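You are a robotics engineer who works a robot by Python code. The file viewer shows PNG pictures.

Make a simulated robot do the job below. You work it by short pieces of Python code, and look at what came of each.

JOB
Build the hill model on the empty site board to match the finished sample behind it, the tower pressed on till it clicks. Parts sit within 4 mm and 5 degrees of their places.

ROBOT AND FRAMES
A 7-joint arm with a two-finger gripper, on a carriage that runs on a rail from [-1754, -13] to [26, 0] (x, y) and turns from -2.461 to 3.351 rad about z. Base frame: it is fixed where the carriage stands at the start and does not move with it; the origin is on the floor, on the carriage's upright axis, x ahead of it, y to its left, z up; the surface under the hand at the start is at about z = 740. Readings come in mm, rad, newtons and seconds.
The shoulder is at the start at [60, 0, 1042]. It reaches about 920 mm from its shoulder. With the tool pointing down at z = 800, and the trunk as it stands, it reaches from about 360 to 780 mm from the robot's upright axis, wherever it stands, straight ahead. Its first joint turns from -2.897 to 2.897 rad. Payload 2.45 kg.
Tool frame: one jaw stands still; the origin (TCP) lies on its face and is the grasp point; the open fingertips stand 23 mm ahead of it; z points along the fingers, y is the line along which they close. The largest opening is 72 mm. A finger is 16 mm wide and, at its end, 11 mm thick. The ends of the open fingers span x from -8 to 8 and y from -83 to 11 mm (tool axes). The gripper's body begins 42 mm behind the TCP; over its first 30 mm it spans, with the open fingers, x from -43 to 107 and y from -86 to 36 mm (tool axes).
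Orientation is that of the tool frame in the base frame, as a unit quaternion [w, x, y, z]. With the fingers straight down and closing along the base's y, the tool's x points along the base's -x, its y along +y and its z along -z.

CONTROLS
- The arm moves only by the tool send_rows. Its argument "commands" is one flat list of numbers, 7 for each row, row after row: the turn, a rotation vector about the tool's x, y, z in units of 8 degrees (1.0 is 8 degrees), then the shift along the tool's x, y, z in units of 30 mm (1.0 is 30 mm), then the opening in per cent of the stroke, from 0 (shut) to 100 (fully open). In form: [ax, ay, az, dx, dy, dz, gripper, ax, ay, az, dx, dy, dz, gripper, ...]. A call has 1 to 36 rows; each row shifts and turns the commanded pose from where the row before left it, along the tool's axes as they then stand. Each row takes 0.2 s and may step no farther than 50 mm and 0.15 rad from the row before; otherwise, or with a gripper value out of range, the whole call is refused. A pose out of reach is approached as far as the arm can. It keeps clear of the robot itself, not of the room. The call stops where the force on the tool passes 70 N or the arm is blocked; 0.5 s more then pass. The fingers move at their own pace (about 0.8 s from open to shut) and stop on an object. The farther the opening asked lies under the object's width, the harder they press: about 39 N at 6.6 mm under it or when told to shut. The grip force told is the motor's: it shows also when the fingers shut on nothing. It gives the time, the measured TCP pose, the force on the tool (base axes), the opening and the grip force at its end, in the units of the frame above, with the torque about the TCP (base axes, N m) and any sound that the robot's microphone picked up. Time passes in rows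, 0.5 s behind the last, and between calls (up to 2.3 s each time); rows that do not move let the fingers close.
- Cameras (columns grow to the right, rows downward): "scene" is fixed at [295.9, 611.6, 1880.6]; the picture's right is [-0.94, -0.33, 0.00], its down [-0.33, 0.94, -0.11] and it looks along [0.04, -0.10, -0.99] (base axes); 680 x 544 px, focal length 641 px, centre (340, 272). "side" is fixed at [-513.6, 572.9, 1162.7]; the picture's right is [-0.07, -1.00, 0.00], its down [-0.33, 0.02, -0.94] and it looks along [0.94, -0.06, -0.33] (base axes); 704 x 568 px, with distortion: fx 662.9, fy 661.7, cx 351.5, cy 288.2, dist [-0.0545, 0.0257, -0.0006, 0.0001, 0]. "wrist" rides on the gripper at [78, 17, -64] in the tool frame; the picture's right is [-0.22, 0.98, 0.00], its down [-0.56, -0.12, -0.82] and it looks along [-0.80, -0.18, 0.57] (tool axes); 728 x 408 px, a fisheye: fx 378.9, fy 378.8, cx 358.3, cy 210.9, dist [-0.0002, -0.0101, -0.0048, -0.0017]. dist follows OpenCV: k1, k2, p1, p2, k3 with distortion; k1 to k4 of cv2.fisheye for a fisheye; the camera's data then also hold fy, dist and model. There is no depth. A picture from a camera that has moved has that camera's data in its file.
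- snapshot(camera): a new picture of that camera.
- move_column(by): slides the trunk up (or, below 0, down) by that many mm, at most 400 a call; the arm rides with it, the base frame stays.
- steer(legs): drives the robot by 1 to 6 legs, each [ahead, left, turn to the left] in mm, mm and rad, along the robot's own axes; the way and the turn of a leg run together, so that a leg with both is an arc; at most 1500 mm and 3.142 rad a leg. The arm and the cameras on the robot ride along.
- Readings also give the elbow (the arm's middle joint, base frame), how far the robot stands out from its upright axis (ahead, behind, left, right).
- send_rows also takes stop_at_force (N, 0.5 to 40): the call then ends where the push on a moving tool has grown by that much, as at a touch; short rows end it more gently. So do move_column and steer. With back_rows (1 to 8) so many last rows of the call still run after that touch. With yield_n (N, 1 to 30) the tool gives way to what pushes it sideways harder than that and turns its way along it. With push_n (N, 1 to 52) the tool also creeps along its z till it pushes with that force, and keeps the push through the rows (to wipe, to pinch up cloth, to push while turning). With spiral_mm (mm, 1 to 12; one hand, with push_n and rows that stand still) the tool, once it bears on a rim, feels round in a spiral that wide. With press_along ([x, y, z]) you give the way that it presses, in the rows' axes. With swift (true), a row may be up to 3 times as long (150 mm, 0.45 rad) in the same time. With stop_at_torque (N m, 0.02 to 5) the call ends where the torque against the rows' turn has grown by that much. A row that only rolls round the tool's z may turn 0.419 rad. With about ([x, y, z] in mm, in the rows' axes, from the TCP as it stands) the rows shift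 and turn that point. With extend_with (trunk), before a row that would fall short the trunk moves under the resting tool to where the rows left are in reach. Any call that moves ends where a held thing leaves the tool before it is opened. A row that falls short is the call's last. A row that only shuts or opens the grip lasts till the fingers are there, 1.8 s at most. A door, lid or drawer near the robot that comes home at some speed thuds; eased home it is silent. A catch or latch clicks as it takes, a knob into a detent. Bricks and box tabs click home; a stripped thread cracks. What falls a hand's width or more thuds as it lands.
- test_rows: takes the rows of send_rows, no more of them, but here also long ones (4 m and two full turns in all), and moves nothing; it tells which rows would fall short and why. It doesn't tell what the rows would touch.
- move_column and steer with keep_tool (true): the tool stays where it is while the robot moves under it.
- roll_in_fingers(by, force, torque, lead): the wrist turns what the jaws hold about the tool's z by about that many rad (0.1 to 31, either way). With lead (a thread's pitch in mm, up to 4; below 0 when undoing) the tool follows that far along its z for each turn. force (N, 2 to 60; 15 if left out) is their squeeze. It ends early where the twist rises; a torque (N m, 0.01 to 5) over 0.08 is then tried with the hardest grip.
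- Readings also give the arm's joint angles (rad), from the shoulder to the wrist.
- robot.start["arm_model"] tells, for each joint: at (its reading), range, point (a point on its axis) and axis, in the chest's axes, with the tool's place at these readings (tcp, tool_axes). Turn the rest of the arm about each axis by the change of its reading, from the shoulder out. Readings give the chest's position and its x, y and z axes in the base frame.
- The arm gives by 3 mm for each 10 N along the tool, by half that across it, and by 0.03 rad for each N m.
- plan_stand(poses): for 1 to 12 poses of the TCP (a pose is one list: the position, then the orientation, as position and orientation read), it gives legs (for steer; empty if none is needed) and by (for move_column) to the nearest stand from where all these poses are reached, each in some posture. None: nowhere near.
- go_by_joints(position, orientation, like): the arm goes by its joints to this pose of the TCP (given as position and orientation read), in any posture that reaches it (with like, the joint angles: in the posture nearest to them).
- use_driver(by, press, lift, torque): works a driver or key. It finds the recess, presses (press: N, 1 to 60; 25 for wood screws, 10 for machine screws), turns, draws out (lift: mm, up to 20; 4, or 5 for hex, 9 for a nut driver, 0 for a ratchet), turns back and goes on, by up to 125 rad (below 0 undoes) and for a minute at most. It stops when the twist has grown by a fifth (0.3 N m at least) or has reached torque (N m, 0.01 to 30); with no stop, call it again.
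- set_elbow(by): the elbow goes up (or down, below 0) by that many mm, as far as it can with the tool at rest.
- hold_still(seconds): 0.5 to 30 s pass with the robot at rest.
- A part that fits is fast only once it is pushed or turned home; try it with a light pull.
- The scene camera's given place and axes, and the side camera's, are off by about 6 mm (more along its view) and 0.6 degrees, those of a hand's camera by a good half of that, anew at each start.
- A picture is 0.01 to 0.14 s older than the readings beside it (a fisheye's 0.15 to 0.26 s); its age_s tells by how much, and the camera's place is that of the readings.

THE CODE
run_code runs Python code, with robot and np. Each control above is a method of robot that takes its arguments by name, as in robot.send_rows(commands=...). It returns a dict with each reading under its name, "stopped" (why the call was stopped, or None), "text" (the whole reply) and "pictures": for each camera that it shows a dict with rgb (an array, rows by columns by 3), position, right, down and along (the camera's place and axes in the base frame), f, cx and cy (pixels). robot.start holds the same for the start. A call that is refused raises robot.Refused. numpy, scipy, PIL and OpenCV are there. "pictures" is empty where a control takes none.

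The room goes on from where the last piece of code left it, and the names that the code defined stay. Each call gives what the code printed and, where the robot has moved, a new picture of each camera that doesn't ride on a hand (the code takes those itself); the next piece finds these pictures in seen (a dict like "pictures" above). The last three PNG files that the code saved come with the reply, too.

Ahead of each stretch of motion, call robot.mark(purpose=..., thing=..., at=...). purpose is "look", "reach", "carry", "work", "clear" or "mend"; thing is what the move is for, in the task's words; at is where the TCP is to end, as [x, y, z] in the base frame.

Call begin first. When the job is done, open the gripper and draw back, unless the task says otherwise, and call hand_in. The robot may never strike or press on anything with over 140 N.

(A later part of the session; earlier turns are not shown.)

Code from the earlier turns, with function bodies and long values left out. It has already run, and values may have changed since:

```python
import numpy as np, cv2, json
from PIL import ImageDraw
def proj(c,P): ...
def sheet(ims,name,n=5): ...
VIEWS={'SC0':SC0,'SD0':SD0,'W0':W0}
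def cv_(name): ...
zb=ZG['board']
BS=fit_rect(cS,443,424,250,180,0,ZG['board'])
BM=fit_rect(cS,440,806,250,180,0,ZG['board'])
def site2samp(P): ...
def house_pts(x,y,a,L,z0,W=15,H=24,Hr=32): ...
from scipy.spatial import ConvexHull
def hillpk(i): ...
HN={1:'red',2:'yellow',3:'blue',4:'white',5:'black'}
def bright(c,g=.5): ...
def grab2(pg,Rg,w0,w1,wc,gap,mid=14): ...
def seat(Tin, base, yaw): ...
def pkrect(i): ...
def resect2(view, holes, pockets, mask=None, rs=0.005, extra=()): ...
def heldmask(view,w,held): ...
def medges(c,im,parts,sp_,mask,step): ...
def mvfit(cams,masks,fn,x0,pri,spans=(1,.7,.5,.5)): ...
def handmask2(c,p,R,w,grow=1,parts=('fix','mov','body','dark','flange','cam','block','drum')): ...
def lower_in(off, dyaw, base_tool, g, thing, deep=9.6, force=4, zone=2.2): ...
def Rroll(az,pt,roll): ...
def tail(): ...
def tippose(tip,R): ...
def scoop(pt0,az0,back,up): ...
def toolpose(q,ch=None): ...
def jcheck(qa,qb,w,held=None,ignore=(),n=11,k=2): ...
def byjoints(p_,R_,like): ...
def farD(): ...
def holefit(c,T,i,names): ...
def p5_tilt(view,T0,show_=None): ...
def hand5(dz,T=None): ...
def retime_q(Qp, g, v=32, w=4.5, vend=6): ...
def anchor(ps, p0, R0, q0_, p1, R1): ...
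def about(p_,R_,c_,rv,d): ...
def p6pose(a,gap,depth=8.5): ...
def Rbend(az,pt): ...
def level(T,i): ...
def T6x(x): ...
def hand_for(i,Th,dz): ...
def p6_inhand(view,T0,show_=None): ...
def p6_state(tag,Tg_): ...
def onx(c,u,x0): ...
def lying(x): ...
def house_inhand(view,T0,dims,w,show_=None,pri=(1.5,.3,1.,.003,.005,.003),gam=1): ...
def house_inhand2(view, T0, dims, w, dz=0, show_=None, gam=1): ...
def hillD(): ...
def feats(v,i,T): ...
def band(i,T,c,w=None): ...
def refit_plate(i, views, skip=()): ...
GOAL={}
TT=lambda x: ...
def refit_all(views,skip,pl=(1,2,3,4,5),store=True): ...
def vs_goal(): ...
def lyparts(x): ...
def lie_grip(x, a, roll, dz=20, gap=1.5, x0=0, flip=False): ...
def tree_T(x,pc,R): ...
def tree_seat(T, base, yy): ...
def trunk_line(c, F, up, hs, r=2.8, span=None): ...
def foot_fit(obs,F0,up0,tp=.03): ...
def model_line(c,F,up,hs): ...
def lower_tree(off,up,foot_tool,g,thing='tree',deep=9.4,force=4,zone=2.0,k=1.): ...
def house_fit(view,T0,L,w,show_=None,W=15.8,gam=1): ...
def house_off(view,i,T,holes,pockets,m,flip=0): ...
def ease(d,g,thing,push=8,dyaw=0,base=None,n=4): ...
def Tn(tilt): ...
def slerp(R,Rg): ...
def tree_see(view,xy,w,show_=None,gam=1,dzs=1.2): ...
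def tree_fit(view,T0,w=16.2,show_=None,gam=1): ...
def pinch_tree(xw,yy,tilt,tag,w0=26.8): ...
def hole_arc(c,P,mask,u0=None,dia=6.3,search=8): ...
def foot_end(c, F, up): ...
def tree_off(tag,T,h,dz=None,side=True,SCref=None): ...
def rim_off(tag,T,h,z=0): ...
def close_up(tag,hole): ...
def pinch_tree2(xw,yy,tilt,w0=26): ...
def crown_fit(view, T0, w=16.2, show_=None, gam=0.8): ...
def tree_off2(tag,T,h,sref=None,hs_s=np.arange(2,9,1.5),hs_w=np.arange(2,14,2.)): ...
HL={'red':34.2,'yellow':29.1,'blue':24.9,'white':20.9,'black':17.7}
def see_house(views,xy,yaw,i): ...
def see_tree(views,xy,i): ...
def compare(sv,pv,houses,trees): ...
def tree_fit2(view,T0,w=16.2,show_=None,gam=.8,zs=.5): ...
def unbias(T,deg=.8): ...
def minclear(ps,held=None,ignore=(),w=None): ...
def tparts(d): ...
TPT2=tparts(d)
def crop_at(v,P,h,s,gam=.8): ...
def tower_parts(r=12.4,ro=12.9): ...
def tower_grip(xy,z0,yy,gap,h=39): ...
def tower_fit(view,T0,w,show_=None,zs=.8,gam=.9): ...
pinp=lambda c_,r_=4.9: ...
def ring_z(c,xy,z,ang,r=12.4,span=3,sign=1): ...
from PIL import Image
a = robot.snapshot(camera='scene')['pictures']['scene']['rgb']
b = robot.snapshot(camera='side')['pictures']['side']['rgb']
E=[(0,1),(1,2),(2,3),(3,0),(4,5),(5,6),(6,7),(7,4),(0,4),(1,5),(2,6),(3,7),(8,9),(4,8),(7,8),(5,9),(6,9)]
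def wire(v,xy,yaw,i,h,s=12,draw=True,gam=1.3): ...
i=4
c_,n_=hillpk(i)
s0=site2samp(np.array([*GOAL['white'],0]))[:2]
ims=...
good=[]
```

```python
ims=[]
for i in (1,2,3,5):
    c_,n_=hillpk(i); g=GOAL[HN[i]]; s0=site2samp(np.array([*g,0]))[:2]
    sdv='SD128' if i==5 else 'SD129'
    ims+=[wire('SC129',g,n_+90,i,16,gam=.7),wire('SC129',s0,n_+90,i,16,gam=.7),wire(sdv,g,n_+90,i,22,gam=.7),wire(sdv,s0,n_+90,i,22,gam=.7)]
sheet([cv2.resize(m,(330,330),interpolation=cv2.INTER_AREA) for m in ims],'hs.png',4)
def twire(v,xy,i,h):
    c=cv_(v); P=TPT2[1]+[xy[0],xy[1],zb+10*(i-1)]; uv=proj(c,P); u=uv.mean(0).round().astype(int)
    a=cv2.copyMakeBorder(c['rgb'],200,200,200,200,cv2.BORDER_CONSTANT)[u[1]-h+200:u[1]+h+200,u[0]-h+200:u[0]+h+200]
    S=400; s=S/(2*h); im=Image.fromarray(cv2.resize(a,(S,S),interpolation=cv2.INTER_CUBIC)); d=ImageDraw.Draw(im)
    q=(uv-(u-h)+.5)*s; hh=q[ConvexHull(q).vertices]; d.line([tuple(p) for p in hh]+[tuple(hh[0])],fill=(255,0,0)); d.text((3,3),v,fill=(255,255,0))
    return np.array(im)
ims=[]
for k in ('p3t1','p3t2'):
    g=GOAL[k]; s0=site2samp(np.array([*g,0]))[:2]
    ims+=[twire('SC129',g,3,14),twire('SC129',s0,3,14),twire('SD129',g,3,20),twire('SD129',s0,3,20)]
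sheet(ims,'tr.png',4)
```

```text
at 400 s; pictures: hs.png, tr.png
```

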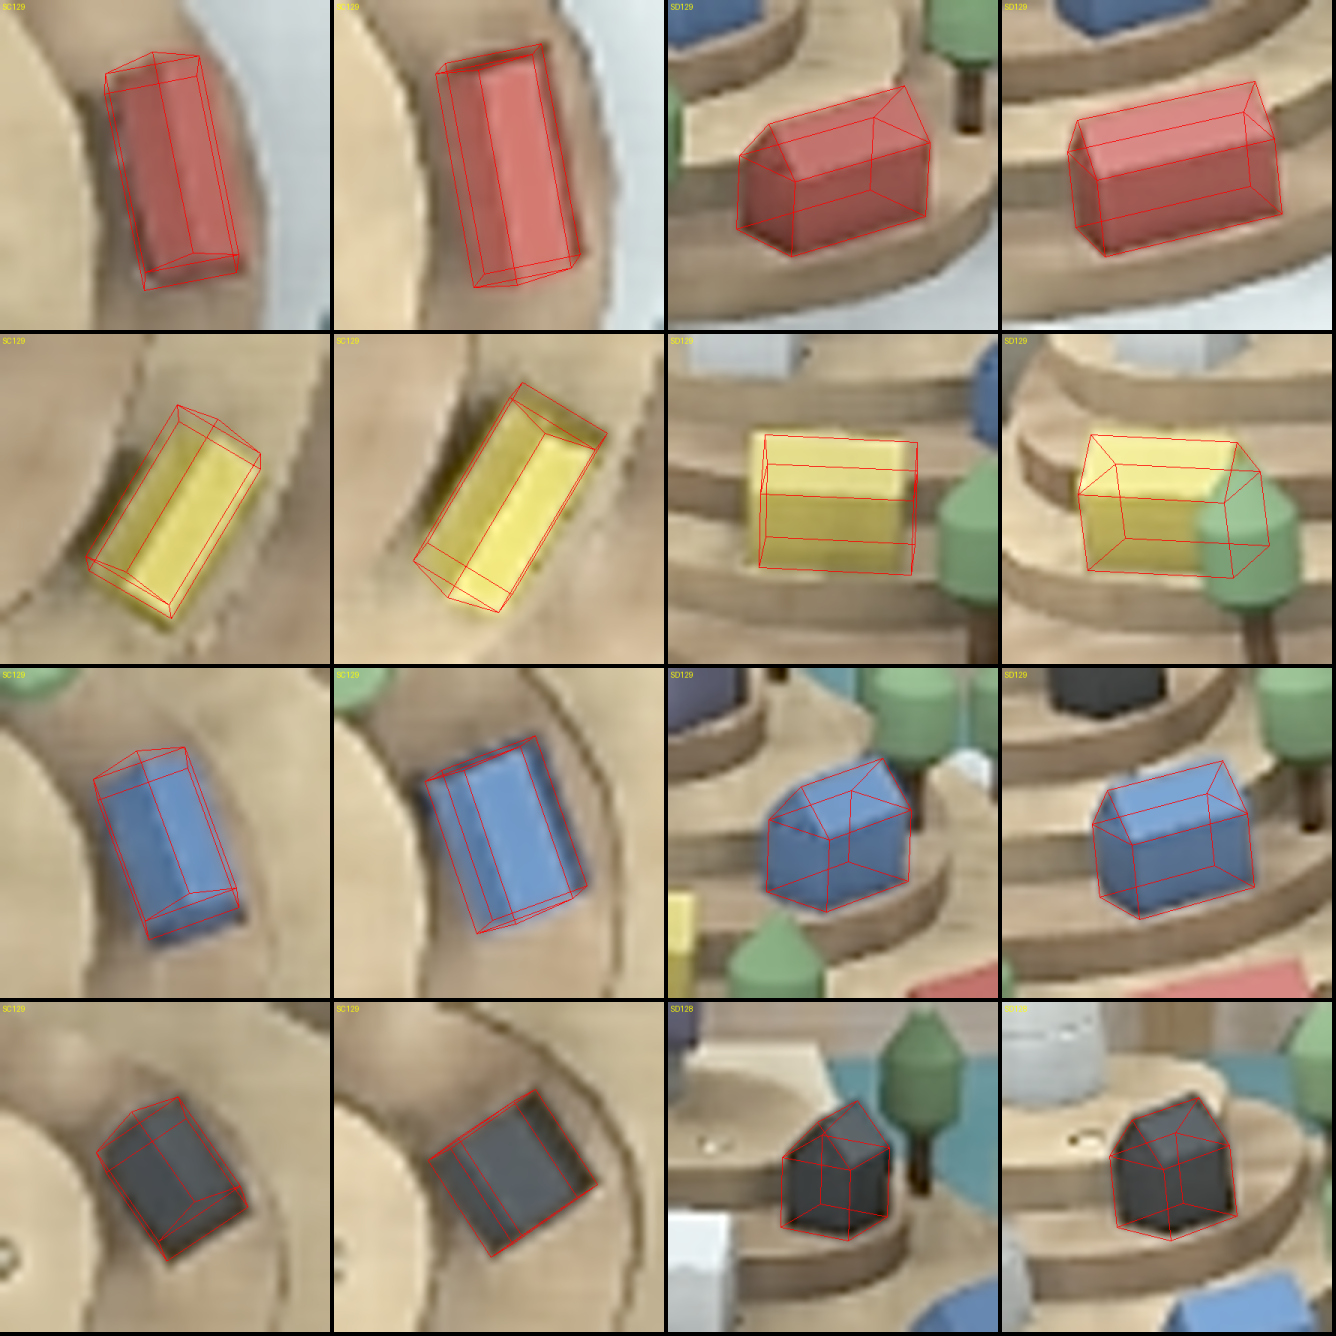

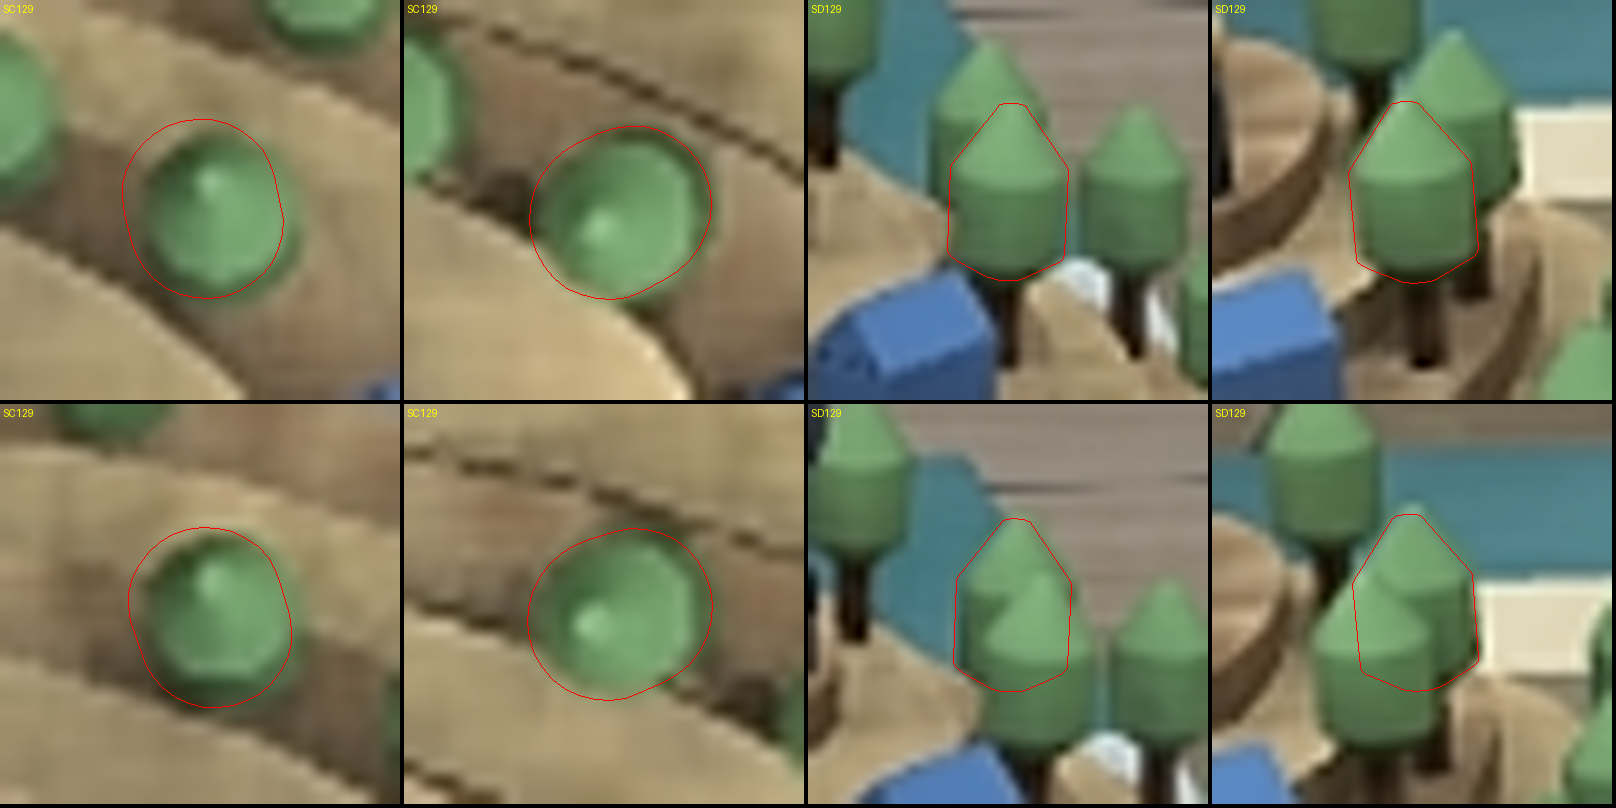

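Request:
hand_in()

```text
Handed in.
```

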